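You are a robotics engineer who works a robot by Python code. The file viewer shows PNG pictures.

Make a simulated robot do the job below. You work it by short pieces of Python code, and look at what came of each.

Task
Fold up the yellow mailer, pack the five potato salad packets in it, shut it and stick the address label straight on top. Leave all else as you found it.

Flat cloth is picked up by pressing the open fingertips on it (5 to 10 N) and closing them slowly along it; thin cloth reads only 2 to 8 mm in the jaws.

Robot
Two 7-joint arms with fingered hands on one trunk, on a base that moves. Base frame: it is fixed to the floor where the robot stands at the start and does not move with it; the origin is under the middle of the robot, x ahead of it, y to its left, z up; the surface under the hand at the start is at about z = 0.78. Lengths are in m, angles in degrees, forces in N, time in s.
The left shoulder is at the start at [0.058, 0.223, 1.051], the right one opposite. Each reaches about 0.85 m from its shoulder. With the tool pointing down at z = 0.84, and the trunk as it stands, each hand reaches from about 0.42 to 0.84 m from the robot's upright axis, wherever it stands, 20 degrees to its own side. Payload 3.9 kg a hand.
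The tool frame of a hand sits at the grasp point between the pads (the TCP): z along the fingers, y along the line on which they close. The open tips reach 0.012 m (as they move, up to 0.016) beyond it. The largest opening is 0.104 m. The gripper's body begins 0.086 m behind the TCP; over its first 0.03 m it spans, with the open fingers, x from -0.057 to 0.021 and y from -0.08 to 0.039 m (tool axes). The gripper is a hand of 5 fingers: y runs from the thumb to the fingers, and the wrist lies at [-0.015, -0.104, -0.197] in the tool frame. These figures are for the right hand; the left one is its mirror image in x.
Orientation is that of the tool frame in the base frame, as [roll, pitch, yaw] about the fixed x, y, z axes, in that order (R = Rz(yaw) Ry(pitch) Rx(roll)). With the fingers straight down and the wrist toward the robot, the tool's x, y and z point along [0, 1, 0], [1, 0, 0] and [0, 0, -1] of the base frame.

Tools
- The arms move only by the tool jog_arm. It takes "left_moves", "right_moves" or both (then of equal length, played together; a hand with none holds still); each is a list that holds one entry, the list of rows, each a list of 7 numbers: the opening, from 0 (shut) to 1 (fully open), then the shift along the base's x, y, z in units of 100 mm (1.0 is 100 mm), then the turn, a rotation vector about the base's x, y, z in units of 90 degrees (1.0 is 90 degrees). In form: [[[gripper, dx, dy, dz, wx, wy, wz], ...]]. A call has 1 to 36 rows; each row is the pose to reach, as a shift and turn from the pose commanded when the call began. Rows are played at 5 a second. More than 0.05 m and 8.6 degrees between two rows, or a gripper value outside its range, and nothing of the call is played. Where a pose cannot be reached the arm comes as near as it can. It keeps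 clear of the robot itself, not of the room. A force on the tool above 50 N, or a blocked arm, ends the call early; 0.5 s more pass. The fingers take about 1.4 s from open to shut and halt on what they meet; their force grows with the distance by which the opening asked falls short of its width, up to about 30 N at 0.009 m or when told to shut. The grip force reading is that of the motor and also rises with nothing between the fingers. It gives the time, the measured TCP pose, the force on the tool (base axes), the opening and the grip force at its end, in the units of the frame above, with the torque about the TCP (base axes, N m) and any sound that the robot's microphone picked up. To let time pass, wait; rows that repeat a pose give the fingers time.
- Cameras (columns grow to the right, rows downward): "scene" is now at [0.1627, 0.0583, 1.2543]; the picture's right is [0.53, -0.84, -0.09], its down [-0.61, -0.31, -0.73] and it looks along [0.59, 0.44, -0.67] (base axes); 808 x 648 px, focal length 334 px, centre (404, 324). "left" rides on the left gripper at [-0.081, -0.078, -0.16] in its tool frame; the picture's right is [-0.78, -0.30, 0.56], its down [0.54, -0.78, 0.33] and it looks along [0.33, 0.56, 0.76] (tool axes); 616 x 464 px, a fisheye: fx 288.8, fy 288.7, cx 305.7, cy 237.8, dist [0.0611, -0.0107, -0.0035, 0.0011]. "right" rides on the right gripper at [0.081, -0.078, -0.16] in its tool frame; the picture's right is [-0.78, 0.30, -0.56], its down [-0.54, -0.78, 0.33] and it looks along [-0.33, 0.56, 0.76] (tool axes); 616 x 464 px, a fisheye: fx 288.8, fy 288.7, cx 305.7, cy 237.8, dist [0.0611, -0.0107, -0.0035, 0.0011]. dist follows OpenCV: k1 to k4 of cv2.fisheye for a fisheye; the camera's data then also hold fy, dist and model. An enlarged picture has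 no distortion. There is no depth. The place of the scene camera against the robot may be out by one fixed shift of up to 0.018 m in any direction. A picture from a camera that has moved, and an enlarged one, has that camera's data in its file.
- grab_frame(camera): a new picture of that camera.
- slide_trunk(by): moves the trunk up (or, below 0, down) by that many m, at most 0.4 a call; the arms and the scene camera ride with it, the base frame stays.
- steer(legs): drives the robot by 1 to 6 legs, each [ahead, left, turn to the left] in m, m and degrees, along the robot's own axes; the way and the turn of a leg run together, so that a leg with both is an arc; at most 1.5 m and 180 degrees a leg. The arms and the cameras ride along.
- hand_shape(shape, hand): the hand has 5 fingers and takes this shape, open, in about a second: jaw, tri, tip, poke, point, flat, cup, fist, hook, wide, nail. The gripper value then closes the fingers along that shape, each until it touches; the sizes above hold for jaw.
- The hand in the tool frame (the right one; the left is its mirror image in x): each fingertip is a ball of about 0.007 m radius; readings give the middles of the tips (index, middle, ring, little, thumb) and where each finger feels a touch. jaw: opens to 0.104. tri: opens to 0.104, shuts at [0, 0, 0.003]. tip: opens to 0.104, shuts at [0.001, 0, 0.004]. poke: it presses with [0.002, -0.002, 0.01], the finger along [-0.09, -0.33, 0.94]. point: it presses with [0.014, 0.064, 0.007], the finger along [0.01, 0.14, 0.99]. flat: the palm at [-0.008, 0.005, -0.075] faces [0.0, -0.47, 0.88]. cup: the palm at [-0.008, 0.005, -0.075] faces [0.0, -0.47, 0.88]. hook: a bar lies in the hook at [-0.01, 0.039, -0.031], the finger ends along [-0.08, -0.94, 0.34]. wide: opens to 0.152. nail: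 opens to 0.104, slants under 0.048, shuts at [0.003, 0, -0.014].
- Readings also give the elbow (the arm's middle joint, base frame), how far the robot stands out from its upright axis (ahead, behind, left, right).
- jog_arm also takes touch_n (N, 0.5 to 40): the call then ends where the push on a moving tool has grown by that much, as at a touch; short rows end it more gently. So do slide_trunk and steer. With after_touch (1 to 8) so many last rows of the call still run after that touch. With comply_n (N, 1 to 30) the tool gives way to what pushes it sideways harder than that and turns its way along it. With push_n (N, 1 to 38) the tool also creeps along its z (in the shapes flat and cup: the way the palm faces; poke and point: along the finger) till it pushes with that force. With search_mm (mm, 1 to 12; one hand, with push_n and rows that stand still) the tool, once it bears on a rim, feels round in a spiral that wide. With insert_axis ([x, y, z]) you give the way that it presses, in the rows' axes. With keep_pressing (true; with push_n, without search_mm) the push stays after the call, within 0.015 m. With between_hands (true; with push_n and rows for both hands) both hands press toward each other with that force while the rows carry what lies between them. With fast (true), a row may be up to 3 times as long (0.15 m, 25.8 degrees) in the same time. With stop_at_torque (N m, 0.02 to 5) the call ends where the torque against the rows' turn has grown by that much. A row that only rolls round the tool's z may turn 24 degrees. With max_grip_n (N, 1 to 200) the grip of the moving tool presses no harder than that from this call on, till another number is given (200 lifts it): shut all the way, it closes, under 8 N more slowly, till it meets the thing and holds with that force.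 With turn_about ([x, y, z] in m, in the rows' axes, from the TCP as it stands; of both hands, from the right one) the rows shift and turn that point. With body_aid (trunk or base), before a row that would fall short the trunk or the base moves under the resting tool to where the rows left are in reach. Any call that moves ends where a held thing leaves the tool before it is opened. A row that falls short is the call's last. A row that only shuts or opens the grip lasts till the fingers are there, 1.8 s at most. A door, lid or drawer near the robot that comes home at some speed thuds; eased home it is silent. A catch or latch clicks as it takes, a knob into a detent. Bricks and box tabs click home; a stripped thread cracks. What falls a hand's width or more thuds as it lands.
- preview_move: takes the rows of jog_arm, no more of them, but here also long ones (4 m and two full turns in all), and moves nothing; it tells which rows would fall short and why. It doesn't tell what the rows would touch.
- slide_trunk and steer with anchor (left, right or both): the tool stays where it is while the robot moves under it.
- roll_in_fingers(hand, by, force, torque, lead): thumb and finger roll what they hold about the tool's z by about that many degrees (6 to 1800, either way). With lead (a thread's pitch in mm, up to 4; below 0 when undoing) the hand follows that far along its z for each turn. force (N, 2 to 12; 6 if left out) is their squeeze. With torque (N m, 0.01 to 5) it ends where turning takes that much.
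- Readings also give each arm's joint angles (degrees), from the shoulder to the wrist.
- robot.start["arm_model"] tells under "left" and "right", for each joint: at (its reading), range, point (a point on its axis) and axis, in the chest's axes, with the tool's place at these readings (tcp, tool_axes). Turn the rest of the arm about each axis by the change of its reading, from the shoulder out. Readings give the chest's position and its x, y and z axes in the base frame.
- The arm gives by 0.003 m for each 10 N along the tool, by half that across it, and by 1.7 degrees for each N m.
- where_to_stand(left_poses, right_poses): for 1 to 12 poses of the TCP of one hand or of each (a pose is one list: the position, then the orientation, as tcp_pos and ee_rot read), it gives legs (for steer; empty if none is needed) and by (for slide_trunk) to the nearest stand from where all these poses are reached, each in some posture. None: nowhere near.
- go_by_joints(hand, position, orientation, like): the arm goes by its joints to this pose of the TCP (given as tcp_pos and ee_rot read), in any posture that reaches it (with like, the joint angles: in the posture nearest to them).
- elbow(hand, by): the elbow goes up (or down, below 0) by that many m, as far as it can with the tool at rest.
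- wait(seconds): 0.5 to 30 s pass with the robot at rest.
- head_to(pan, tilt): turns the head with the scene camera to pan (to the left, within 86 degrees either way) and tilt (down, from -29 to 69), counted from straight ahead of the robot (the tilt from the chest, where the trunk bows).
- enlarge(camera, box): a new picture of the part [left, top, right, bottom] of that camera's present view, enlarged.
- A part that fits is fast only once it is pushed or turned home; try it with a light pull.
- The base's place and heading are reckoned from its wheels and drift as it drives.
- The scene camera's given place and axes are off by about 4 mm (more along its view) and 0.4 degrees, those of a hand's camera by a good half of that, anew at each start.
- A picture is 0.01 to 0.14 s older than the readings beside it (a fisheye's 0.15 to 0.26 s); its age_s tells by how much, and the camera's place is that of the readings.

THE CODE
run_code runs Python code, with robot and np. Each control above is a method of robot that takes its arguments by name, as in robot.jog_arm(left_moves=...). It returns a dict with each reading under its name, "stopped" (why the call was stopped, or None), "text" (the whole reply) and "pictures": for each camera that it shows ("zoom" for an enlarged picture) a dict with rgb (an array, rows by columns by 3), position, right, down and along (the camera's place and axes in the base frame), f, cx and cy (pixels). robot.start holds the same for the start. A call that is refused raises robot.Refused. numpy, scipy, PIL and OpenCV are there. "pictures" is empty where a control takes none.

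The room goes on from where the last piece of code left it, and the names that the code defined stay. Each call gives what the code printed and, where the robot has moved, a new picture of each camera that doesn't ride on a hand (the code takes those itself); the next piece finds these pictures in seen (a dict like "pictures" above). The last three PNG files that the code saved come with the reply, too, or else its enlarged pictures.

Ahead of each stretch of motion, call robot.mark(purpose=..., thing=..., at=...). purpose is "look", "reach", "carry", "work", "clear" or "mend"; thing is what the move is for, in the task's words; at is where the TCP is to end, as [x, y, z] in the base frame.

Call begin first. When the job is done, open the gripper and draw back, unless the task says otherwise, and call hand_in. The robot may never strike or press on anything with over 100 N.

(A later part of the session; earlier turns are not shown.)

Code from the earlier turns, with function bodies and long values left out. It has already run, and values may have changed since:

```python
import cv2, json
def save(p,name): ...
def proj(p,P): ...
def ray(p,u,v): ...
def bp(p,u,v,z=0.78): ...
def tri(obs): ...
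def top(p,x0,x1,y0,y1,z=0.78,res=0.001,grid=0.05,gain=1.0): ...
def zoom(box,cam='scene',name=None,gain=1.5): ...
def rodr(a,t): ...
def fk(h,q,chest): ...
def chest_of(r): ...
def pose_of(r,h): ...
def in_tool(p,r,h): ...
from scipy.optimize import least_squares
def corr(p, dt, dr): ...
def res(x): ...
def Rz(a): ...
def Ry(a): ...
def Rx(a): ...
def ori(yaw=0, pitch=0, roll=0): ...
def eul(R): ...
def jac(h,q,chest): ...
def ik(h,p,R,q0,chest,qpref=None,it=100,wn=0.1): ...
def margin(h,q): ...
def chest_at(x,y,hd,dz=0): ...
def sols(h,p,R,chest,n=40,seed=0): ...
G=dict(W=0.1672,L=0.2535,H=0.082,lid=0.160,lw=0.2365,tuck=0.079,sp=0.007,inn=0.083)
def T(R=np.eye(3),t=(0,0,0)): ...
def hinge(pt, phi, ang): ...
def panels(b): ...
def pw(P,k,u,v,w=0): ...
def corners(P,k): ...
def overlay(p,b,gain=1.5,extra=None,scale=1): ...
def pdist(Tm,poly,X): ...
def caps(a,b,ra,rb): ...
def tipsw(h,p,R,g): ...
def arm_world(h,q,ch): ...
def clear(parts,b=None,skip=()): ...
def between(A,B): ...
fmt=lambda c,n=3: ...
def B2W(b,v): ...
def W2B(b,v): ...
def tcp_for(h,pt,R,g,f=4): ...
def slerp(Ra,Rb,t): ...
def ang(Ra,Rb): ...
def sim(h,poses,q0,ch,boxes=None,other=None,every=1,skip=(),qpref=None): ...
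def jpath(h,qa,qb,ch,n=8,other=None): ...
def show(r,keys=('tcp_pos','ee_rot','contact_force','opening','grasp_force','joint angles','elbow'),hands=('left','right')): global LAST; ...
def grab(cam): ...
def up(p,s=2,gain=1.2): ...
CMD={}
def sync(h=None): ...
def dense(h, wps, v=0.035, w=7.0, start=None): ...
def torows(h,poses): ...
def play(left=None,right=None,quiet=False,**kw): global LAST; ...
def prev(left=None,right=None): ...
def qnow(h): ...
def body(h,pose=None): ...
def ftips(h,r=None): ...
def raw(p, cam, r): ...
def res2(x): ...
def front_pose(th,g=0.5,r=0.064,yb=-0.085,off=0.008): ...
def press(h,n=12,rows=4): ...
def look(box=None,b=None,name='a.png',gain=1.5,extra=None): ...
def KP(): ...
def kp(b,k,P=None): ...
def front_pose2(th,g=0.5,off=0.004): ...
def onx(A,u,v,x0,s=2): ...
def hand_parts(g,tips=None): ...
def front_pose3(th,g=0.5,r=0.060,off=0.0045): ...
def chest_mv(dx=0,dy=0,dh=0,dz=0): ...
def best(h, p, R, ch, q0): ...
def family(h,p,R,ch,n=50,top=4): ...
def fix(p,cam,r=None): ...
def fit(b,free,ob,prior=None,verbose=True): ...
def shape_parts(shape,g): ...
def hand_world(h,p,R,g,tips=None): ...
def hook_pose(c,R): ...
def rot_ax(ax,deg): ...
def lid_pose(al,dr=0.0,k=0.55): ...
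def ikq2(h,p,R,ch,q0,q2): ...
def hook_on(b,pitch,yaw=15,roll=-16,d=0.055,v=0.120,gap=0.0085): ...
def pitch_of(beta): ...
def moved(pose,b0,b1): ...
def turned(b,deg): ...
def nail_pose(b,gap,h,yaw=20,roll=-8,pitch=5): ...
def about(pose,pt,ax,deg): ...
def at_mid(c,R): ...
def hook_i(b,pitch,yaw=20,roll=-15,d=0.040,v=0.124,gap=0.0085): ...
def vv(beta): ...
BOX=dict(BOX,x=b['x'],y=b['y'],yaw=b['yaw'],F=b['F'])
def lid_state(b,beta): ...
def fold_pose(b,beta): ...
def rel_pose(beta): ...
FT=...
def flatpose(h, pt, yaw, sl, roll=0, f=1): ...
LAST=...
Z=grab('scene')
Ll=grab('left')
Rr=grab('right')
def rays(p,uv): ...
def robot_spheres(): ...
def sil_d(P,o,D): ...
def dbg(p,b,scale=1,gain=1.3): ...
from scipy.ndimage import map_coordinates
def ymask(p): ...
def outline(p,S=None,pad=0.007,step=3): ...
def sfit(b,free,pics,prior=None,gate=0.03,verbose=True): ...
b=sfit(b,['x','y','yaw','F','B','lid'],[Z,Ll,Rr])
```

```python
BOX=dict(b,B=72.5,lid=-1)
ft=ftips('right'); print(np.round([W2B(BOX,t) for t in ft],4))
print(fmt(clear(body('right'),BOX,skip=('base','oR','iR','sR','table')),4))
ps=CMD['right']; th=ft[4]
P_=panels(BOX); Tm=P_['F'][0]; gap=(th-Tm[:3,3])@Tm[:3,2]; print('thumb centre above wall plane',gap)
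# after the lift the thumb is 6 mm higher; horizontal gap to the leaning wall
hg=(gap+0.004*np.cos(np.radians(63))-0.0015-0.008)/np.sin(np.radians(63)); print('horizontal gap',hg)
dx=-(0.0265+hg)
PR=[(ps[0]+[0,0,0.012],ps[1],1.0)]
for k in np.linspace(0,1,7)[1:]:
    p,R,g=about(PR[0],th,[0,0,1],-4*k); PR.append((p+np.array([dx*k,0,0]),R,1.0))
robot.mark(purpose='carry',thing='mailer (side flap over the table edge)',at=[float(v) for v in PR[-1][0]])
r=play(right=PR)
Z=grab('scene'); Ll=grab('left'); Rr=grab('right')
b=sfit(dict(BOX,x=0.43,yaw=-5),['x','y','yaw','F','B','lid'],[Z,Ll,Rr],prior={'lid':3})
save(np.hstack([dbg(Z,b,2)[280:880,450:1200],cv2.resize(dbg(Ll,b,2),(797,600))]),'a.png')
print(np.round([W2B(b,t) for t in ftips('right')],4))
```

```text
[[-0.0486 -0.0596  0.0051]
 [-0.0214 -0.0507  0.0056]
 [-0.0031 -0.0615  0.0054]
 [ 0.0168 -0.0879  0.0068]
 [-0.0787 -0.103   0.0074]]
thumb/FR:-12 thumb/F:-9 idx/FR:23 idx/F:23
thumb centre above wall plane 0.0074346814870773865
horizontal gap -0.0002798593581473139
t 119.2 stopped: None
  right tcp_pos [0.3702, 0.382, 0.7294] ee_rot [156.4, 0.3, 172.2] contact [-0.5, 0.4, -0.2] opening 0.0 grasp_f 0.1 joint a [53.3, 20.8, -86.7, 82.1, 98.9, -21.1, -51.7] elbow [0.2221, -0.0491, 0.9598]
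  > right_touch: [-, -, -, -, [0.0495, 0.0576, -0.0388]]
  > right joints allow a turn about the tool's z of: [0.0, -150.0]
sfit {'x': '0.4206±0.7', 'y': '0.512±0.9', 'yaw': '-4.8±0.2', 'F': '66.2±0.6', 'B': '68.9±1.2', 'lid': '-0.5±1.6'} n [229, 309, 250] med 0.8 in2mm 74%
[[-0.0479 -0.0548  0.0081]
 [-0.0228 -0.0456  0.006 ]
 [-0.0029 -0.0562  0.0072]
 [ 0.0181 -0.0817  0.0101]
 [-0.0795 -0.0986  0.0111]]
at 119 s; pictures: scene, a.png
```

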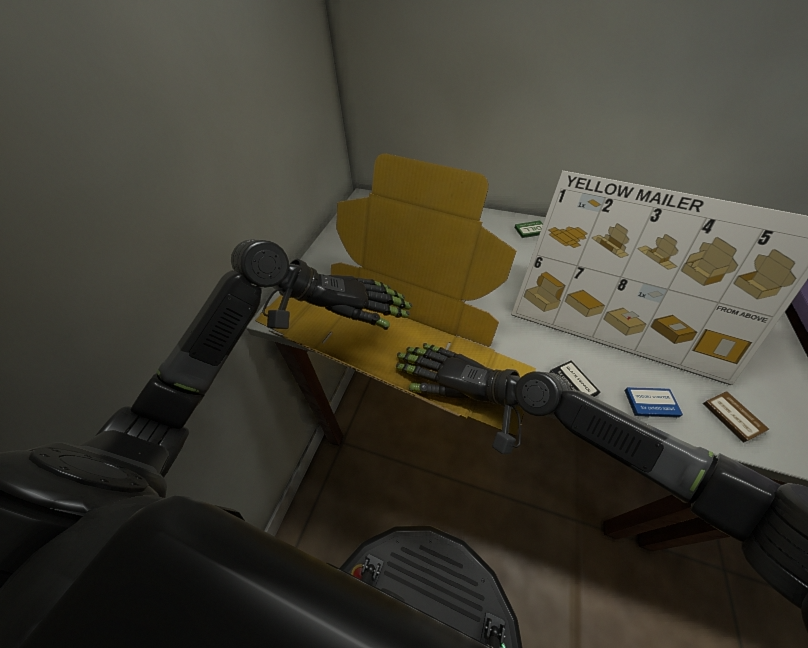

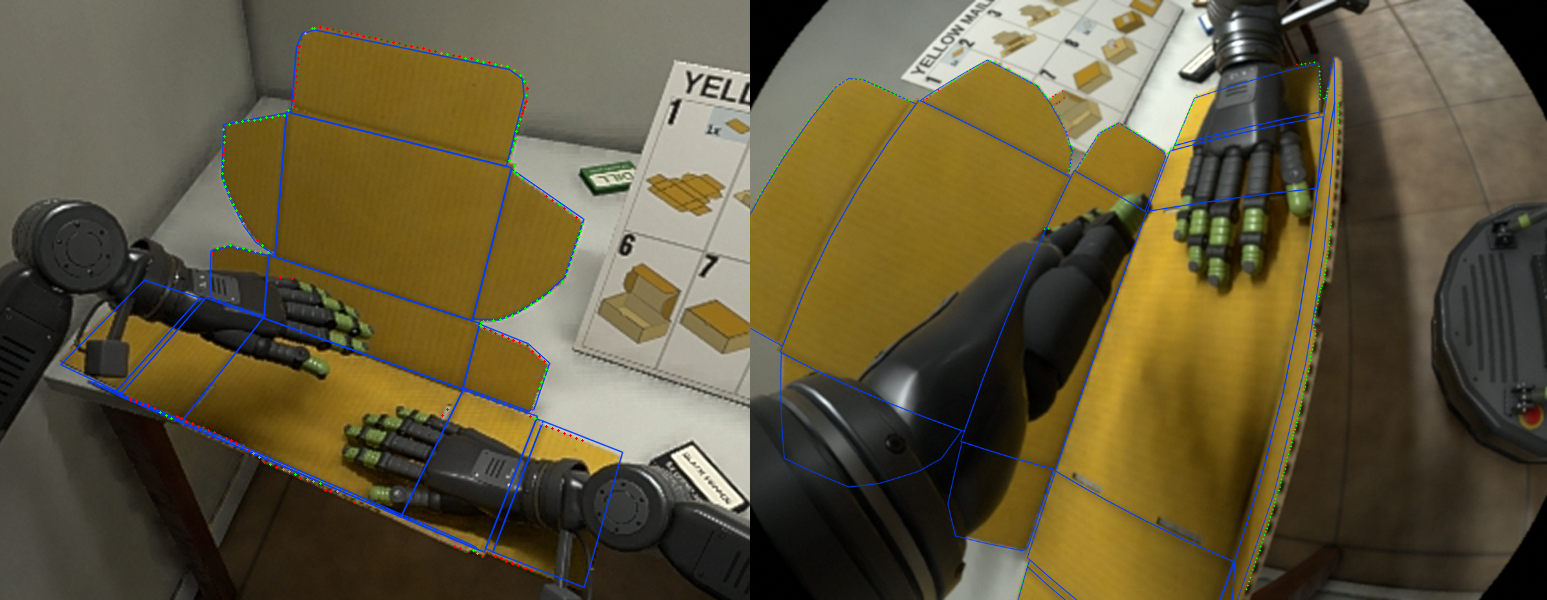

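```python
BOX=dict(b,F=65,B=70,lid=0); bx=BOX
def fB(h,pB,yaw,sl,roll=0,f=1,b=None):
    b=b or BOX; return flatpose(h,B2W(b,pB),yaw+b['yaw'],sl,roll,f)
def arcpt(y0,th,u,x,off=0.0085,sg=-1,z0=0.0):
    # hinge along x_B at y0; sg=-1 right side, +1 left side
    t=np.radians(th); return (x, y0+sg*(u*np.cos(t)+off*np.sin(t)), z0+u*np.sin(t)-off*np.cos(t))
sync()
A=[fB('right',(-0.008,-0.07,0.03),86,5), fB('right',(-0.015,-0.19,0.045),80,14), fB('right',(-0.045,-0.29,0.04),68,18), fB('right',(-0.065,-0.325,0.005),62,16), fB('right',(-0.068,-0.312,-0.022),60,15)]
PR1=dense('right',A,v=0.035)
Lh=fB('left',(0.025,-0.166,0.0135),-60,25)
PL1=dense('left',[(CMD['left'][0],CMD['left'][1],1.0,1),fB('left',(0.02,-0.135,0.06),-58,24)+(5,),Lh+(4,)])
n=max(len(PR1),len(PL1)); PL1+= [PL1[-1]]*(n-len(PL1)); PR1+=[PR1[-1]]*(n-len(PR1))
ch=chest_of(LAST)
QL=sim('left',PL1,qnow('left'),ch,BOX,every=3,skip=('table',))
oth=[{**hand_world('left',*p),**arm_world('left',q,ch)} for p,q in zip(PL1,QL)]
QR=sim('right',PR1,qnow('right'),ch,BOX,other=oth,every=2)
ths=[0,10,22,35,50,65,80,95,110,125]
W_=[fB('right',(-0.053,-0.277,-0.021),60,15)]+[fB('right',arcpt(-0.209,t,0.064,np.interp(t,[0,20,90],[-0.053,-0.05,-0.015])),np.interp(t,[0,20,90],[60,62,86]),np.interp(t,[0,30,125],[15,18,28])) for t in ths[1:]]
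PR2=dense('right',W_,v=0.025,w=6,start=PR1[-1])
print('arc'); bs=[dict(BOX,sR=t) for t in np.interp(np.arange(len(PR2)),[0,1,len(PR2)-1],[0,0,125])]
QR2=sim('right',PR2,QR[-1],ch,BOX,other=oth[-1],skip=('iR','sR'))
```

```text
0 [0.389 0.556 0.845] e0 [ 14  40   1 106  73 -82 -41] m33 | ring/B:57 ring/lid:57 lit/lid:59 lit/B:59
3 [0.379 0.499 0.83 ] e0 [ 15  36  -6 110  68 -82 -38] m33 | thumb/F:47 lit/B:58 ring/B:59 lit/lid:60
6 [0.375 0.454 0.809] e0 [ 17  32 -12 110  63 -81 -37] m34 | thumb/F:33 mid/oR:40 mid/base:42 thumb/FR:42
9 [0.378 0.433 0.775] e0 [ 17  29 -16 106  59 -78 -40] m37 | mid/oR:5 idx/oR:9 ring/oR:10 lit/base:18
12 [0.378 0.433 0.775] e0 [ 17  29 -16 106  59 -78 -40] m37 | mid/oR:5 idx/oR:9 ring/oR:10 lit/base:18
0 [0.376 0.369 0.744] e0 [ 55  22 -87  84  99 -22 -50] m45 | thumb/FR:4 thumb/F:5 mid/base:7 lit/base:8 | other ring/idx:64
2 [0.376 0.326 0.765] e0 [ 60  30 -90  92  94 -22 -39] m52 | thumb/FR:17 mid/base:25 idx/base:26 lit/oR:27 | other mid/idx:39
4 [0.362 0.264 0.78 ] e0 [ 65  40 -94 102  85 -22 -26] m42 | thumb/FR:18 mid/oR:33 idx/oR:35 mid/table:36 | other mid/idx:36
6 [0.341 0.211 0.788] e0 [ 65  50 -95 112  74 -24 -13] m32 | mid/sR:35 mid/iR:35 mid/oR:35 idx/iR:38 | other mid/idx:56
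8 [0.312 0.166 0.789] e0 [ 61  59 -93 120  60 -25  -1] m24 | mid/iR:32 idx/iR:35 ring/iR:37 mid/table:39 | other mid/idx:95
10 [0.282 0.13  0.77 ] e0 [ 51  66 -89 124  44 -22  11] m20 | mid/iR:16 idx/iR:19 ring/iR:29 ring/table:33 | other mid/idx:134
12 [0.263 0.133 0.722] e0 [ 32  64 -79 121  21 -19  27] m23 | mid/iR:18 idx/iR:19 ring/iR:28 lit/table:35 | other mid/idx:149
arc
0 [0.272 0.15  0.723] e0 [ 33  60 -79 120  21 -22  27] m24 | lit/table:25 ring/table:26 mid/table:37 idx/table:60 | other mid/idx:130
1 [0.28  0.167 0.723] e0 [ 34  57 -79 119  22 -25  27] m25 | lit/table:16 ring/table:16 mid/table:27 idx/table:50 | other mid/idx:112
2 [0.282 0.168 0.736] e0 [ 37  58 -80 121  24 -26  26] m23 | lit/table:14 ring/table:15 mid/table:26 idx/table:49 | other mid/idx:107
3 [0.283 0.168 0.749] e0 [ 40  58 -81 123  27 -28  25] m21 | ring/table:16 lit/table:16 mid/table:26 idx/table:49 | other mid/idx:103
4 [0.288 0.168 0.764] e0 [ 45  59 -83 124  34 -30  21] m20 | ring/table:22 lit/table:23 mid/table:28 idx/table:50 | other mid/idx:99
5 [0.3   0.167 0.78 ] e0 [ 55  59 -89 123  47 -29  11] m21 | ring/table:30 mid/table:32 lit/table:34 idx/table:51 | other mid/idx:92
6 [0.316 0.171 0.797] e0 [ 65  57 -94 120  63 -30   0] m24 | mid/table:40 ring/table:43 lit/table:48 idx/table:55 | other mid/idx:83
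7 [0.333 0.178 0.81 ] e0 [ 72  53 -97 116  76 -32 -12] m28 | mid/table:49 ring/table:54 mid/oR:56 idx/table:59 | other mid/idx:73
8 [0.35  0.189 0.82 ] e0 [ 75  49 -97 111  86 -36 -22] m33 | mid/oR:56 mid/table:56 ring/table:62 idx/oR:62 | other mid/idx:61
9 [0.362 0.203 0.826] e0 [ 77  45 -96 107  91 -39 -26] m37 | mid/oR:56 mid/table:59 idx/oR:61 ring/oR:63 | other mid/idx:50
10 [0.363 0.219 0.827] e0 [ 78  41 -97 106  88 -41 -21] m38 | thumb/FR:53 mid/oR:54 mid/table:58 idx/oR:59 | other mid/idx:38
11 [0.364 0.234 0.825] e0 [ 79  38 -98 105  86 -42 -18] m39 | thumb/FR:41 mid/oR:49 mid/table:52 idx/oR:53 | other mid/idx:23
at 119 s; pictures: none, as the robot has not moved
```

```python
robot.mark(purpose='reach',thing='mailer (right side wall)',at=[float(v) for v in PR1[-1][0]])
r=play(left=PL1,right=PR1)
if not r['stopped']:
    robot.mark(purpose='work',thing='mailer (hold the outer panel down)',at=[float(v) for v in PL1[-1][0]])
    r=press('left',20,rows=4)
Z=grab('scene'); Ll=grab('left'); Rr=grab('right')
b=sfit(BOX,['x','y','yaw','F','B','lid'],[Z,Ll,Rr],prior={'lid':3})
save(np.hstack([dbg(Z,b,2)[350:950,500:1250],cv2.resize(dbg(Ll,b,2),(797,600))]),'a.png'); save(overlay(Rr,b,1.6,scale=2),'b.png')
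for h in ('left','right'): print(h,np.round([W2B(b,t) for t in ftips(h)],4).tolist())
```

```text
t 123.0 stopped: None
  left tcp_pos [0.3795, 0.4341, 0.7763] ee_rot [176.8, 0.2, 25.0] contact [-0.4, 0.8, -0.3] opening 0.0001 grasp_f 0.1 joint a [16.9, 29.1, -16.2, 105.8, 59.6, -78.3, -39.9] elbow [0.071, 0.6503, 0.883]
  right tcp_pos [0.2654, 0.1343, 0.7229] ee_rot [167.5, 0.3, 144.8] contact [0.7, 0.2, 0.3] opening 0.0 grasp_f 0.1 joint a [30.1, 63.2, -76.3, 121.3, 23.4, -21.1, 23.5] elbow [0.0569, -0.2335, 1.0162]
  > left joints allow a turn about the tool's z of: [170.0, -110.0]
  > right joints allow a turn about the tool's z of: [140.0, -20.0]
  [left off target by 20.5 mm 1.1 deg -> resync]
t 124.4 stopped: None
  left tcp_pos [0.3751, 0.4418, 0.7573] ee_rot [175.9, -0.1, 25.1] contact [1.2, -1.7, 5.3] opening 0.0001 grasp_f 0.1 joint a [14.3, 29.7, -15.4, 104.1, 60.8, -75.1, -43.4] elbow [0.0578, 0.6541, 0.8832]
  > left_mean force: [0.17, -0.22, 1.8]
  > left_touch: [[-0.0116, 0.0951, -0.0181], [0.0119, 0.1077, -0.017], -, -, -]
  > right_mean force: [0.11, -0.06, 0.2]
  > left joints allow a turn about the tool's z of: [170.0, -100.0]
sfit {'x': '0.4236±0.8', 'y': '0.5154±0.8', 'yaw': '-6.4±0.2', 'F': '62.1±1.6', 'B': '72.4±1.1', 'lid': '-4.9±1.7'} n [277, 556, 186] med 1.6 in2mm 60%
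left [[-0.0012, -0.1634, 0.004], [0.025, -0.1645, 0.0045], [0.0371, -0.1442, 0.0068], [0.0444, -0.1122, 0.0147], [-0.0477, -0.1456, 0.0258]]
right [[-0.0834, -0.3125, -0.0146], [-0.0571, -0.3157, -0.0186], [-0.0435, -0.3336, -0.0156], [-0.0353, -0.3648, -0.0081], [-0.1299, -0.3374, -0.0021]]
at 124 s; pictures: scene, a.png, b.png
```

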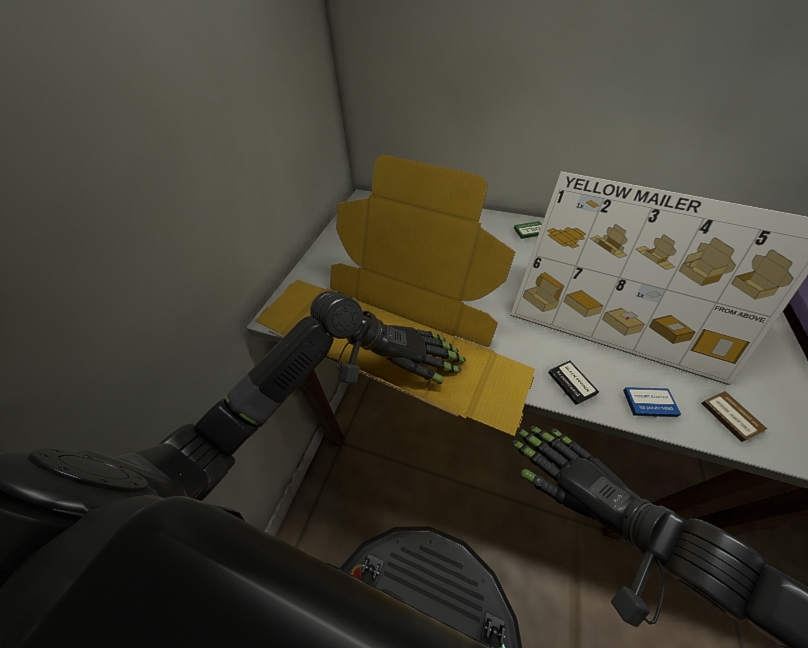

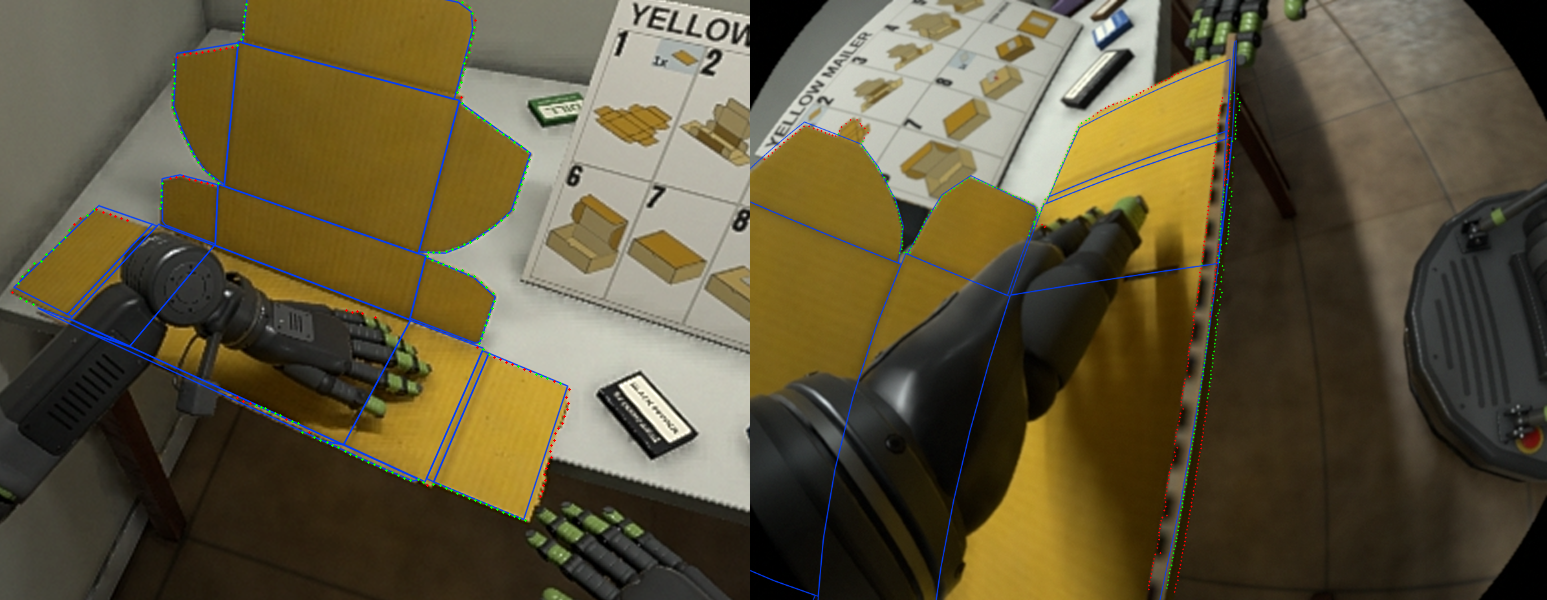

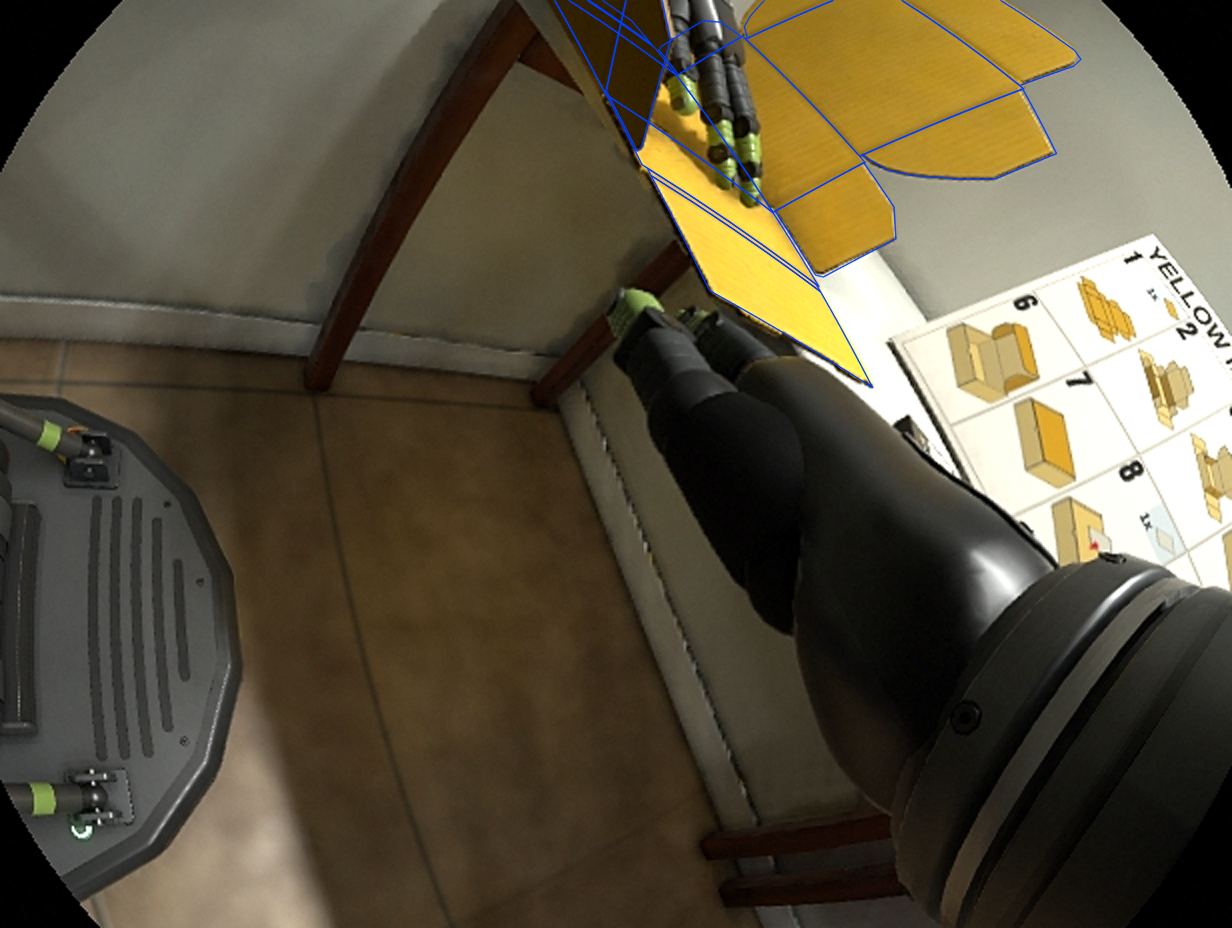

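```python
print('\n'.join(l for l in LAST['text'].split('\n') if not l.startswith('right') and 'chest' not in l))
print(np.round(np.array(LAST['left_fingertips'])-FT*[-1,1,1],4))
print(fmt(clear(body('left'),b,skip=('table',)),8))
```

```text
time: 124.4
left_tcp_pos: [0.3751, 0.4418, 0.7573]
left_ee_rot: [175.9, -0.1, 25.1]
left_contact_force: [1.2, -1.7, 5.3]
left_mean force: [0.17, -0.22, 1.8]
left_still pressing with: 20
left_moment: [-0.45, -0.21, -0.03]
left_opening: 0.0001
left_grasp_force: 0.1
left_shape: flat
left_fingertips: [[-0.0112, 0.0945, -0.023], [0.0106, 0.1091, -0.0224], [0.0315, 0.0984, -0.0255], [0.0544, 0.0755, -0.035], [-0.0415, 0.0567, -0.0476]]
left_touch: [[-0.0116, 0.0951, -0.0181], [0.0119, 0.1077, -0.017], -, -, -]
left_joint angles: [14.3, 29.7, -15.4, 104.1, 60.8, -75.1, -43.4]
left_elbow: [0.0578, 0.6541, 0.8832]
left joints allow a turn about the tool's z of: [170.0, -100.0]
trunk travel left (down, up): [-0.276, 0.116]
robot x, y, heading: [-0.043, 0.2704, -0.4]
stands out: [0.508, 0.381, 0.454, 0.577]
head pan, tilt: [22.0, 48.0]
[[-0.0002  0.0002 -0.0024]
 [ 0.      0.0058 -0.0066]
 [-0.0001  0.0025 -0.0036]
 [ 0.0016  0.0044 -0.0046]
 [ 0.0065  0.0043 -0.0016]]
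mid/oR:-9 idx/oR:-7 ring/oR:-6 lit/base:1 ring/base:3 mid/base:8 lit/oR:11 idx/base:13
at 124 s; pictures: none, as the robot has not moved
```

```python
BOX=dict(b,F=64,B=71,lid=-2)
ths=[10,22,35,50,65,80,95,110,122]
W_=[fB('right',(-0.058,-0.298,-0.027),60,14)+(2,),fB('right',(-0.051,-0.279,-0.026),60,14)+(2,),fB('right',(-0.05,-0.277,-0.011),60,14)+(1,)]+[fB('right',arcpt(-0.213,t,0.064,np.interp(t,[0,20,90],[-0.05,-0.048,-0.015])),np.interp(t,[0,20,90],[60,62,86]),np.interp(t,[0,30,125],[14,18,28])) for t in ths]
PR2=dense('right',W_,v=0.02,w=6)
print(len(PR2))
robot.mark(purpose='work',thing='mailer (crease the right wall at its spine)',at=[float(v) for v in PR2[-1][0]])
r=play(right=PR2)
print(r['left_contact_force'],r.get('left_still pressing with'),r['left_tcp_pos'])
Z=grab('scene'); Ll=grab('left'); Rr=grab('right')
save(np.hstack([up(Z,2,1.3)[350:950,500:1250],cv2.resize(up(Ll,2,1.3),(797,600))]),'a.png'); save(up(Rr,2,1.5),'b.png')
for h in ('left','right'): print(h,np.round([W2B(BOX,t) for t in ftips(h)],4).tolist())
```

```text
18
t 129.3 stopped: None
  right tcp_pos [0.3612, 0.233, 0.8235] ee_rot [179.6, 0.2, 169.3] contact [-0.7, -1.7, 1.5] opening 0.0 grasp_f 0.2 joint a [71.4, 39.5, -88.3, 107.1, 79.7, -47.0, -15.4] elbow [0.2264, -0.1464, 1.0619]
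  > left_touch: [[-0.0127, 0.096, -0.0185], [0.0103, 0.1061, -0.016], -, -, -]
  > right_touch: [-, [-0.0063, 0.1135, -0.0182], -, -, -]
  > right joints allow a turn about the tool's z of: [160.0, -170.0]
[0.7, -3.7, 18.3] 20 [0.3755, 0.4454, 0.7526]
left [[-0.0031, -0.1603, 0.0058], [0.0232, -0.1585, 0.0029], [0.0367, -0.1373, 0.0065], [0.0426, -0.1068, 0.0149], [-0.0498, -0.1399, 0.0233]]
right [[-0.0344, -0.1929, 0.0636], [-0.0126, -0.1827, 0.0596], [0.0093, -0.1935, 0.0651], [0.0298, -0.2164, 0.0773], [-0.0674, -0.2289, 0.0878]]
at 129 s; pictures: scene, a.png, b.png
```

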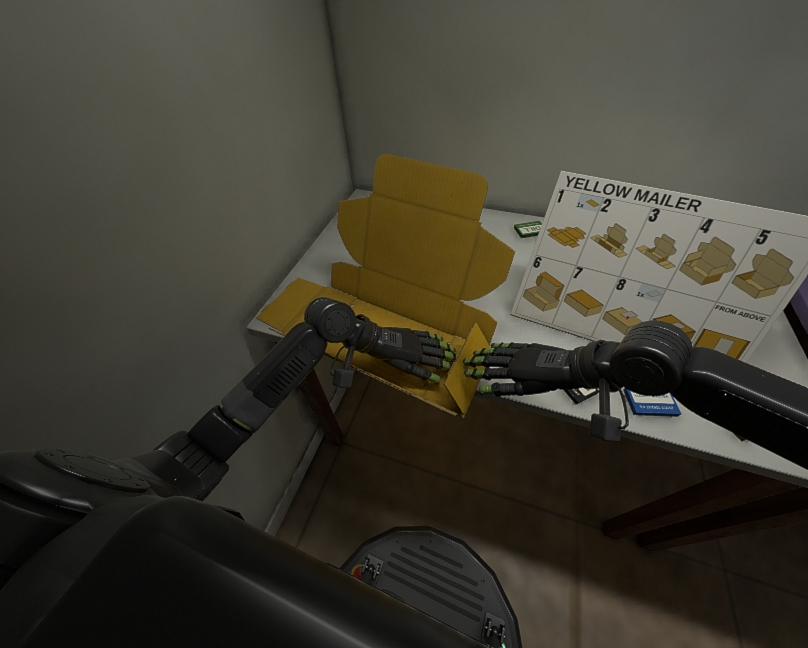

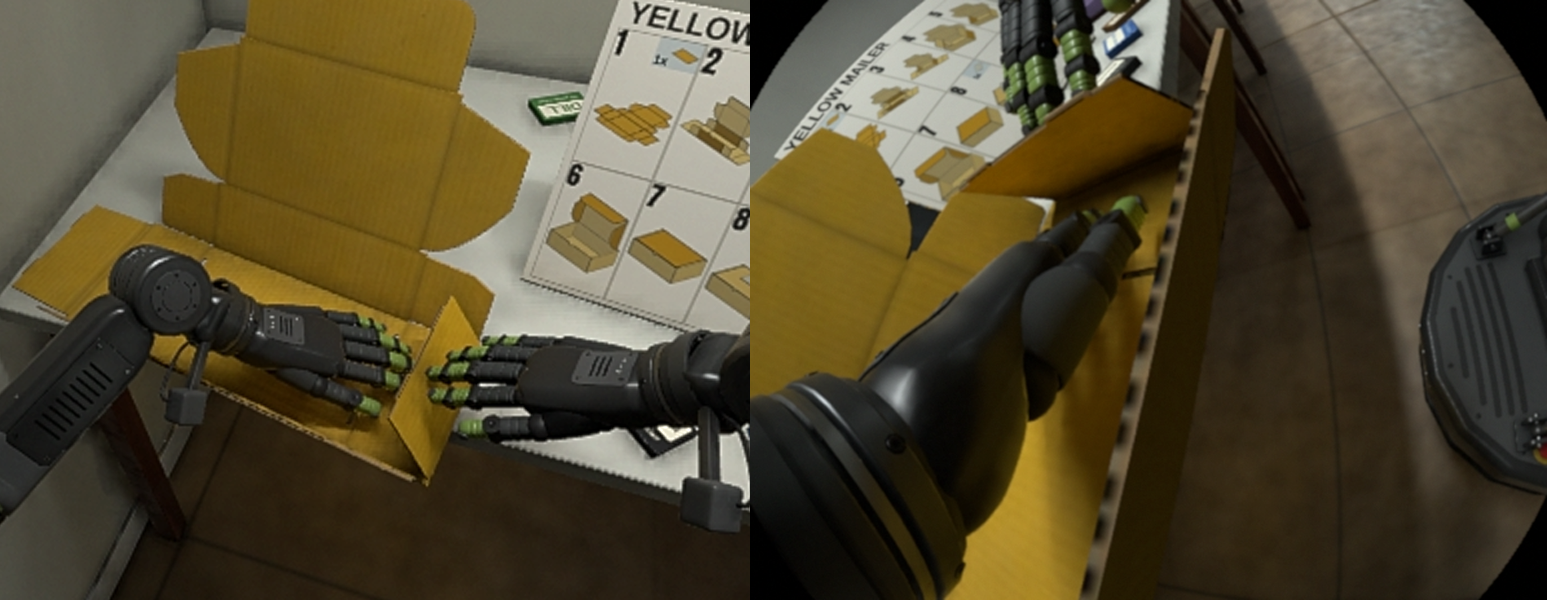

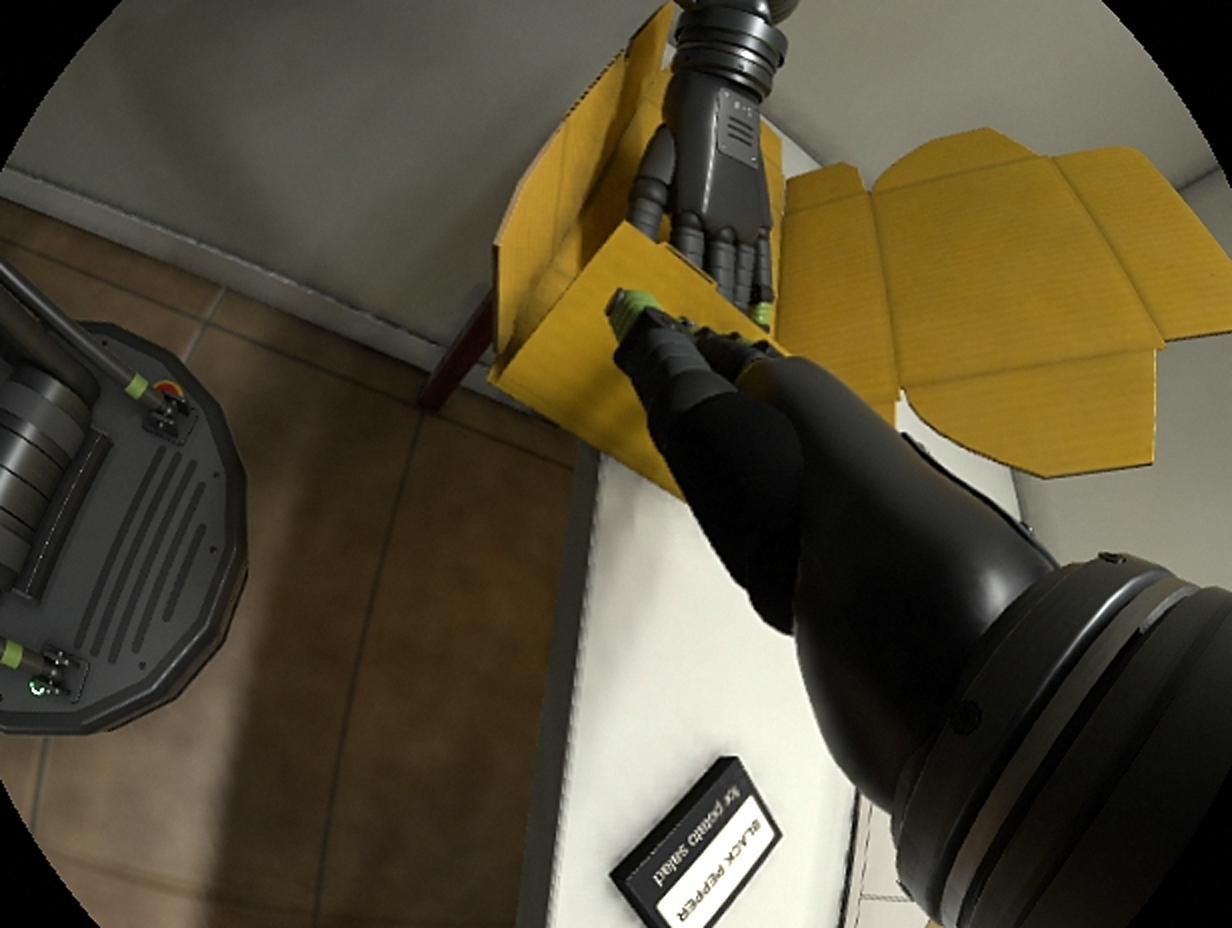

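```python
z1=zoom([215,150,295,230],'right',gain=2); z2=zoom([290,30,390,130],'left',gain=2); z3=zoom([430,370,500,440],'scene')
f_=lambda z,g:cv2.resize(np.clip(z['rgb'].astype(float)*g,0,255).astype(np.uint8),(520,520))
save(np.hstack([f_(z1,2),f_(z2,2.5),f_(z3,2)]),'a.png')
b=sfit(dict(BOX,sR=60,iR=55),['x','y','yaw','F','B','lid','sR','iR'],[Z,Ll,Rr],prior={'lid':3,'sR':60,'iR':60})
```

```text
sfit {'x': '0.4209±0.5', 'y': '0.5181±0.9', 'yaw': '-6.6±0.2', 'F': '64.9±0.7', 'B': '70.7±1.3', 'lid': '-3.3±1.8', 'sR': '41.5±14.1', 'iR': '82.2±13.4'} n [232, 526, 241] med 1.5 in2mm 57%
at 129 s; pictures: a.png
```

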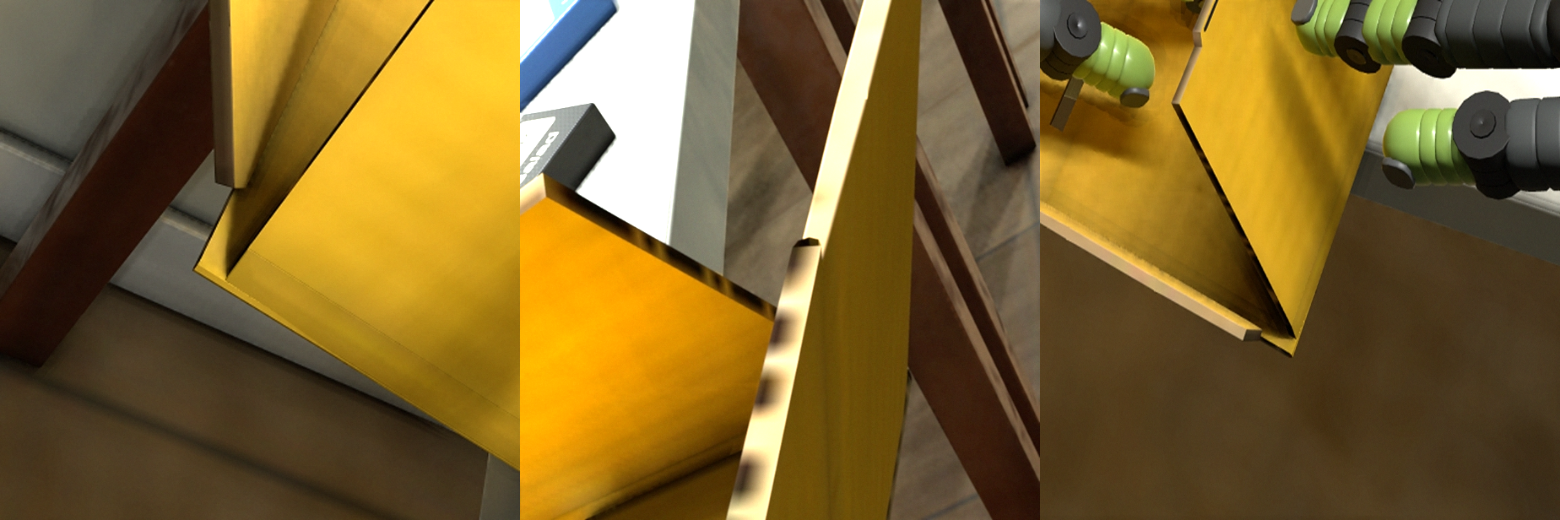

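```python
z1=zoom([238,172,268,202],'right'); z3=zoom([452,400,474,422],'scene')
f_=lambda z,g,n=600:cv2.resize(np.clip(z['rgb'].astype(float)*g,0,255).astype(np.uint8),(n,n))
save(np.hstack([f_(z1,2),f_(z3,2.2)]),'a.png')
```

```text
at 129 s; pictures: a.png
```

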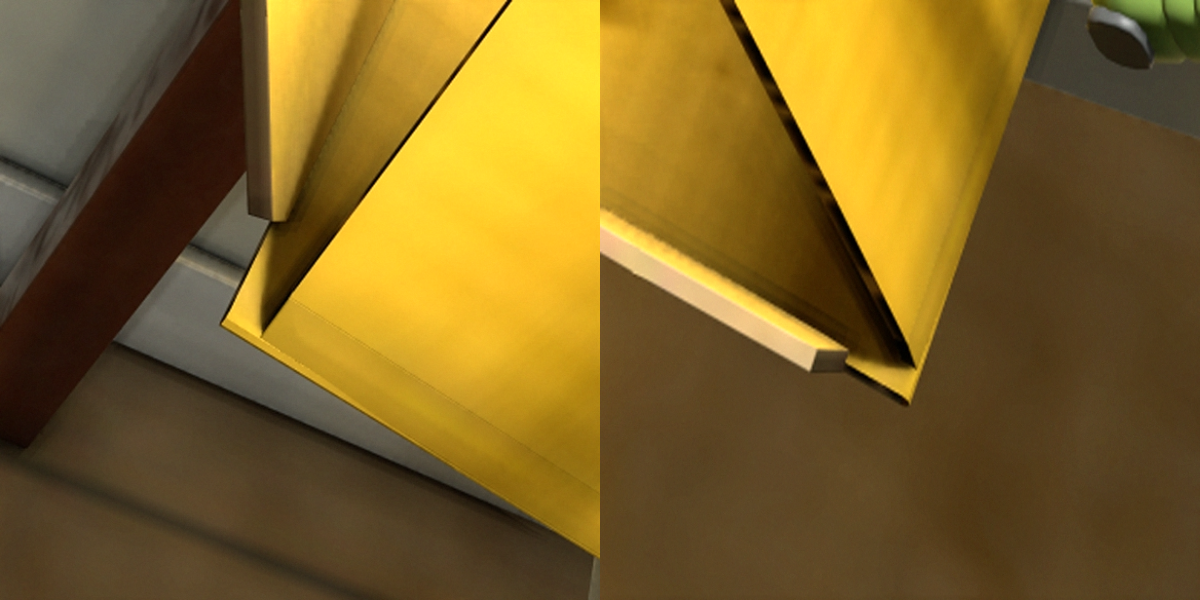

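```python
im=f_(z3,1.0,1200).astype(float); im=(255*(im/255)**0.5).astype(np.uint8)
im1=f_(z1,1.0,1200).astype(float); im1=(255*(im1/255)**0.5).astype(np.uint8)
save(np.hstack([cv2.resize(im[560:860,470:770],(600,600),interpolation=cv2.INTER_CUBIC),cv2.resize(im1[480:780,400:700],(600,600),interpolation=cv2.INTER_CUBIC)]),'a.png'); print(z3['f'],z3['rgb'].shape,z1['f'],z1['rgb'].shape)
```

```text
5348.8 (648, 808, 3) 2297.9 (616, 616, 3)
at 129 s; pictures: a.png
```

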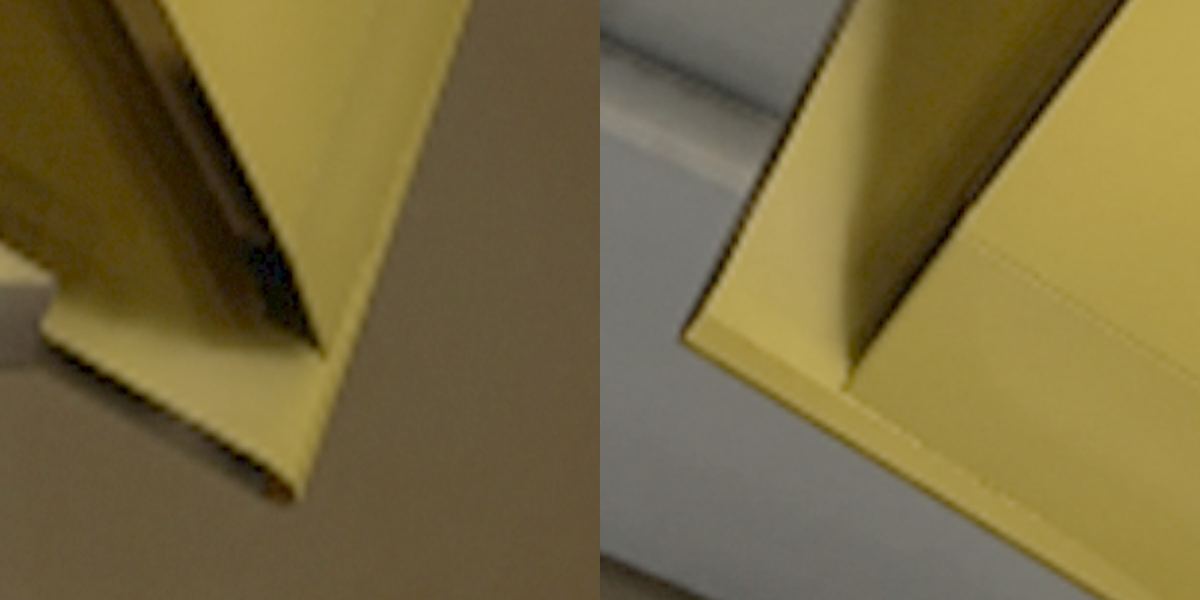

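```python
BOX=dict(BOX,x=0.4222,y=0.517,yaw=-6.5,F=64,B=71,lid=-2,sR=64,iR=3)
sync('left')
Lb=fB('left',(0.022,0.005,0.009),-66,28)
for F_ in (64,80,90):
    ps=(Lb[0]-[0,0,0.016],Lb[1],1); print('left on base, F',F_,fmt(clear(hand_world('left',*ps),dict(BOX,F=F_),skip=('table','base')),4))
PL=dense('left',[(CMD['left'][0]+[0,0.006,0.035],CMD['left'][1],1.0,2),fB('left',(0.022,-0.09,0.04),-62,26)+(2,),fB('left',(0.022,-0.015,0.03),-66,28)+(3,),Lb+(2,)])
A=[fB('right',(-0.025,-0.225,0.085),82,30),fB('right',(-0.06,-0.255,0.10),70,34),fB('right',(-0.115,-0.235,0.085),54,36),fB('right',(-0.14,-0.195,0.06),45,36),fB('right',(-0.135,-0.185,0.055),45,36)]
PR=dense('right',A,v=0.03)
print(len(PL),len(PR))
ch=chest_of(LAST); QL=sim('left',PL,qnow('left'),ch,BOX,every=4,skip=('table','base','oR'))
QR=sim('right',PR,qnow('right'),ch,BOX,every=2)
oth={**hand_world('left',*PL[-1]),**arm_world('left',QL[-1],ch)}
E1=[((-0.105,-0.188,0.055),45,36),((-0.075,-0.182,0.055),52,38),((-0.053,-0.165,0.055),66,40),((-0.042,-0.143,0.055),80,42),((-0.04,-0.125,0.055),90,42)]
PE1=dense('right',[fB('right',*e) for e in E1],v=0.016,w=7,start=PR[-1])
print('FR'); Q1=sim('right',PE1,QR[-1],ch,BOX,other=oth,skip=('FR',))
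E2=[((-0.03,-0.165,0.075),88,42),((0.02,-0.192,0.095),84,42),((0.09,-0.2,0.097),80,42),((0.14,-0.195,0.085),76,42),((0.145,-0.178,0.057),76,42)]
PT=dense('right',[fB('right',*e) for e in E2],v=0.03,w=7,start=PE1[-1])
print('to BR'); Q2=sim('right',PT,Q1[-1],ch,dict(BOX,FR=58),other=oth)
E3=[((0.115,-0.18,0.055),78,42),((0.085,-0.175,0.055),82,42),((0.06,-0.16,0.055),88,42),((0.047,-0.142,0.055),94,42),((0.042,-0.125,0.055),98,42)]
PE2=dense('right',[fB('right',*e) for e in E3],v=0.016,w=7,start=PT[-1])
print('BR'); Q3=sim('right',PE2,Q2[-1],ch,dict(BOX,FR=58),other=oth,skip=('BR',))
```

```text
left on base, F 64 thumb/F:23 lit/B:28 thumb/FL:36 ring/B:36
left on base, F 80 thumb/F:11 thumb/FL:21 lit/B:28 wrist/FL:31
left on base, F 90 thumb/F:3 thumb/FL:10 palm/FL:18 wrist/FL:19
9 12
0 [0.376 0.448 0.77 ] e0 [ 13  31 -13 105  64 -74 -46] m39 | thumb/F:16 thumb/FR:25 wrist/F:30 palm/F:33
4 [0.391 0.543 0.801] e0 [ 21  40 -10  97  74 -85 -54] m30 | thumb/F:37 lit/B:44 ring/B:48 lit/lid:61
8 [0.403 0.615 0.776] e0 [ 23  42  -9  82  78 -86 -69] m29 | thumb/F:30 lit/B:33 ring/B:39 thumb/FL:43
0 [0.347 0.215 0.841] e0 [ 73  43 -88 112  79 -49 -11] m32 | lit/iR:-4 ring/iR:4 mid/iR:4 idx/iR:4
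2 [0.316 0.193 0.863] e0 [ 75  48 -88 122  73 -53   3] m22 | mid/iR:3 idx/iR:6 ring/iR:6 lit/iR:30
4 [0.278 0.182 0.878] e0 [ 76  51 -88 133  64 -60  21] m11 | mid/iR:13 idx/iR:19 ring/iR:27 lit/iR:57
6 [0.228 0.212 0.871] e0 [ 72  43 -89 141  49 -73  47] m3 | ring/iR:12 mid/iR:13 idx/iR:37 lit/iR:44
8 [0.193 0.245 0.858] e2 [ 68  31 -92 143  38 -86  65] m1 | mid/FR:21 ring/iR:26 idx/FR:35 lit/iR:36
10 [0.173 0.282 0.842] e0 [ 63  20 -95 141  31 -95  76] m3 | ring/FR:16 mid/FR:18 idx/FR:37 lit/FR:44
11 [0.179 0.292 0.837] e0 [ 63  19 -95 138  31 -94  75] m6 | ring/FR:6 mid/FR:14 idx/FR:31 lit/FR:32
FR
0 [0.193 0.289 0.837] e0 [ 64  21 -94 137  33 -92  73] m7 | lit/iR:26 ring/iR:33 idx/F:49 mid/iR:51 | other cam/upper:167
1 [0.208 0.285 0.837] e0 [ 65  23 -93 135  34 -89  71] m9 | lit/iR:11 ring/iR:22 mid/iR:40 idx/F:46 | other cam/upper:176
2 [0.221 0.283 0.838] e0 [ 66  24 -92 134  37 -86  67] m10 | lit/iR:-1 ring/iR:19 mid/iR:37 idx/F:43 | other cam/upper:186
3 [0.234 0.28  0.839] e0 [ 68  25 -92 132  41 -83  62] m12 | lit/iR:-4 ring/iR:16 mid/iR:34 idx/F:42 | other mid/idx:194
4 [0.246 0.278 0.84 ] e0 [ 69  26 -91 129  44 -80  58] m15 | lit/iR:-3 ring/iR:13 mid/iR:30 idx/F:43 | other mid/idx:189
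5 [0.26  0.277 0.842] e0 [ 71  27 -91 126  48 -76  50] m18 | lit/iR:4 ring/iR:17 mid/iR:29 idx/F:41 | other mid/idx:181
6 [0.275 0.276 0.843] e0 [ 73  28 -90 123  53 -72  43] m21 | lit/iR:10 ring/iR:22 mid/iR:29 idx/F:41 | other mid/idx:173
7 [0.289 0.275 0.844] e0 [ 74  28 -90 120  57 -70  35] m24 | lit/iR:15 ring/iR:26 mid/iR:32 idx/iR:40 | other mid/idx:166
8 [0.301 0.277 0.845] e0 [ 76  27 -90 116  62 -68  27] m28 | lit/iR:24 ring/iR:33 mid/iR:38 idx/F:40 | other mid/idx:158
9 [0.313 0.28  0.846] e0 [ 77  26 -90 112  66 -66  19] m32 | lit/iR:32 ring/iR:39 idx/F:40 mid/iR:43 | other mid/idx:150
10 [0.325 0.283 0.848] e0 [ 78  25 -90 108  71 -66  11] m36 | lit/iR:39 idx/F:40 ring/iR:46 mid/oR:46 | other mid/idx:143
11 [0.335 0.289 0.848] e0 [ 78  23 -90 105  74 -65   4] m39 | idx/F:39 thumb/F:44 mid/oR:46 mid/base:47 | other mid/idx:134
12 [0.346 0.295 0.848] e0 [ 79  21 -90 101  78 -65  -5] m43 | idx/F:38 thumb/F:43 mid/base:46 mid/oR:46 | other mid/idx:126
to BR
0 [0.347 0.275 0.858] e0 [ 79  25 -89 103  79 -65  -5] m41 | idx/FR:-9 mid/FR:5 ring/FR:23 thumb/FR:33 | other mid/idx:146
1 [0.348 0.255 0.868] e0 [ 80  28 -88 106  80 -66  -5] m38 | idx/FR:-3 mid/FR:6 ring/FR:29 lit/iR:39 | other mid/idx:167
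2 [0.368 0.24  0.878] e0 [ 81  30 -87 103  82 -67  -7] m41 | idx/FR:22 lit/iR:34 mid/FR:35 ring/iR:41 | other mid/idx:181
3 [0.387 0.225 0.888] e0 [ 82  31 -86 101  85 -67  -9] m43 | lit/iR:31 ring/iR:37 mid/iR:38 idx/iR:39 | other mid/idx:198
4 [0.408 0.22  0.888] e0 [ 83  30 -86  96  86 -68 -12] m47 | lit/iR:31 ring/iR:36 mid/iR:37 idx/iR:38 | other mid/mid:203
5 [0.429 0.216 0.889] e0 [ 83  29 -85  92  87 -68 -14] m47 | ring/iR:35 mid/iR:35 idx/iR:37 ring/BR:37 | other mid/mid:209
6 [0.449 0.211 0.89 ] e0 [ 83  28 -85  87  88 -68 -17] m47 | mid/BR:28 ring/wR:31 ring/BR:35 mid/iR:35 | other mid/mid:218
7 [0.471 0.212 0.884] e0 [ 83  26 -85  81  88 -68 -19] m47 | mid/BR:19 mid/wR:27 idx/BR:27 ring/wR:29 | other idx/mid:219
8 [0.493 0.214 0.878] e0 [ 82  23 -85  74  88 -67 -20] m46 | idx/BR:20 idx/wR:26 mid/wR:28 mid/BR:30 | other idx/mid:223
9 [0.496 0.222 0.864] e0 [ 81  21 -85  72  88 -66 -21] m44 | idx/BR:8 mid/BR:27 idx/wR:27 mid/wR:30 | other idx/mid:212
10 [0.5  0.23 0.85] e0 [ 80  19 -86  69  87 -65 -22] m42 | idx/BR:5 thumb/iR:26 mid/BR:26 idx/wR:29 | other idx/mid:202
BR
0 [0.486 0.23  0.849] e0 [ 80  21 -86  73  86 -64 -20] m44 | thumb/iR:24 idx/iR:32 mid/wR:33 idx/wR:33 | other idx/mid:196
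1 [0.473 0.23  0.848] e0 [ 80  22 -86  77  86 -64 -19] m45 | thumb/iR:22 idx/iR:24 mid/iR:33 mid/wR:35 | other idx/mid:192
2 [0.462 0.233 0.848] e0 [ 80  23 -87  80  86 -64 -19] m46 | thumb/iR:22 idx/iR:24 mid/iR:26 ring/wR:36 | other idx/mid:186
3 [0.451 0.235 0.848] e0 [ 79  24 -87  82  85 -64 -19] m47 | thumb/iR:22 mid/iR:24 idx/iR:25 ring/iR:29 | other idx/mid:181
4 [0.444 0.243 0.848] e0 [ 79  23 -87  83  86 -65 -21] m46 | thumb/iR:25 mid/iR:30 idx/iR:30 ring/iR:30 | other mid/mid:170
5 [0.438 0.25  0.848] e0 [ 79  22 -87  83  87 -65 -23] m45 | thumb/iR:27 lit/wR:32 idx/iR:34 ring/iR:34 | other mid/mid:160
6 [0.438 0.258 0.848] e0 [ 79  20 -87  81  88 -66 -26] m43 | lit/wR:27 thumb/iR:32 ring/B:33 ring/wR:37 | other mid/mid:150
7 [0.438 0.267 0.848] e0 [ 79  19 -87  80  89 -66 -30] m42 | lit/wR:24 ring/B:32 thumb/iR:36 lit/B:36 | other mid/mid:140
8 [0.44  0.275 0.848] e0 [ 79  17 -87  78  90 -67 -32] m40 | lit/wR:20 lit/B:28 ring/B:30 lit/lid:36 | other mid/mid:132
9 [0.442 0.284 0.848] e0 [ 79  15 -86  75  90 -68 -35] m38 | lit/wR:18 lit/B:21 lit/lid:28 ring/B:30 | other mid/mid:124
at 129 s; pictures: none, as the robot has not moved
```

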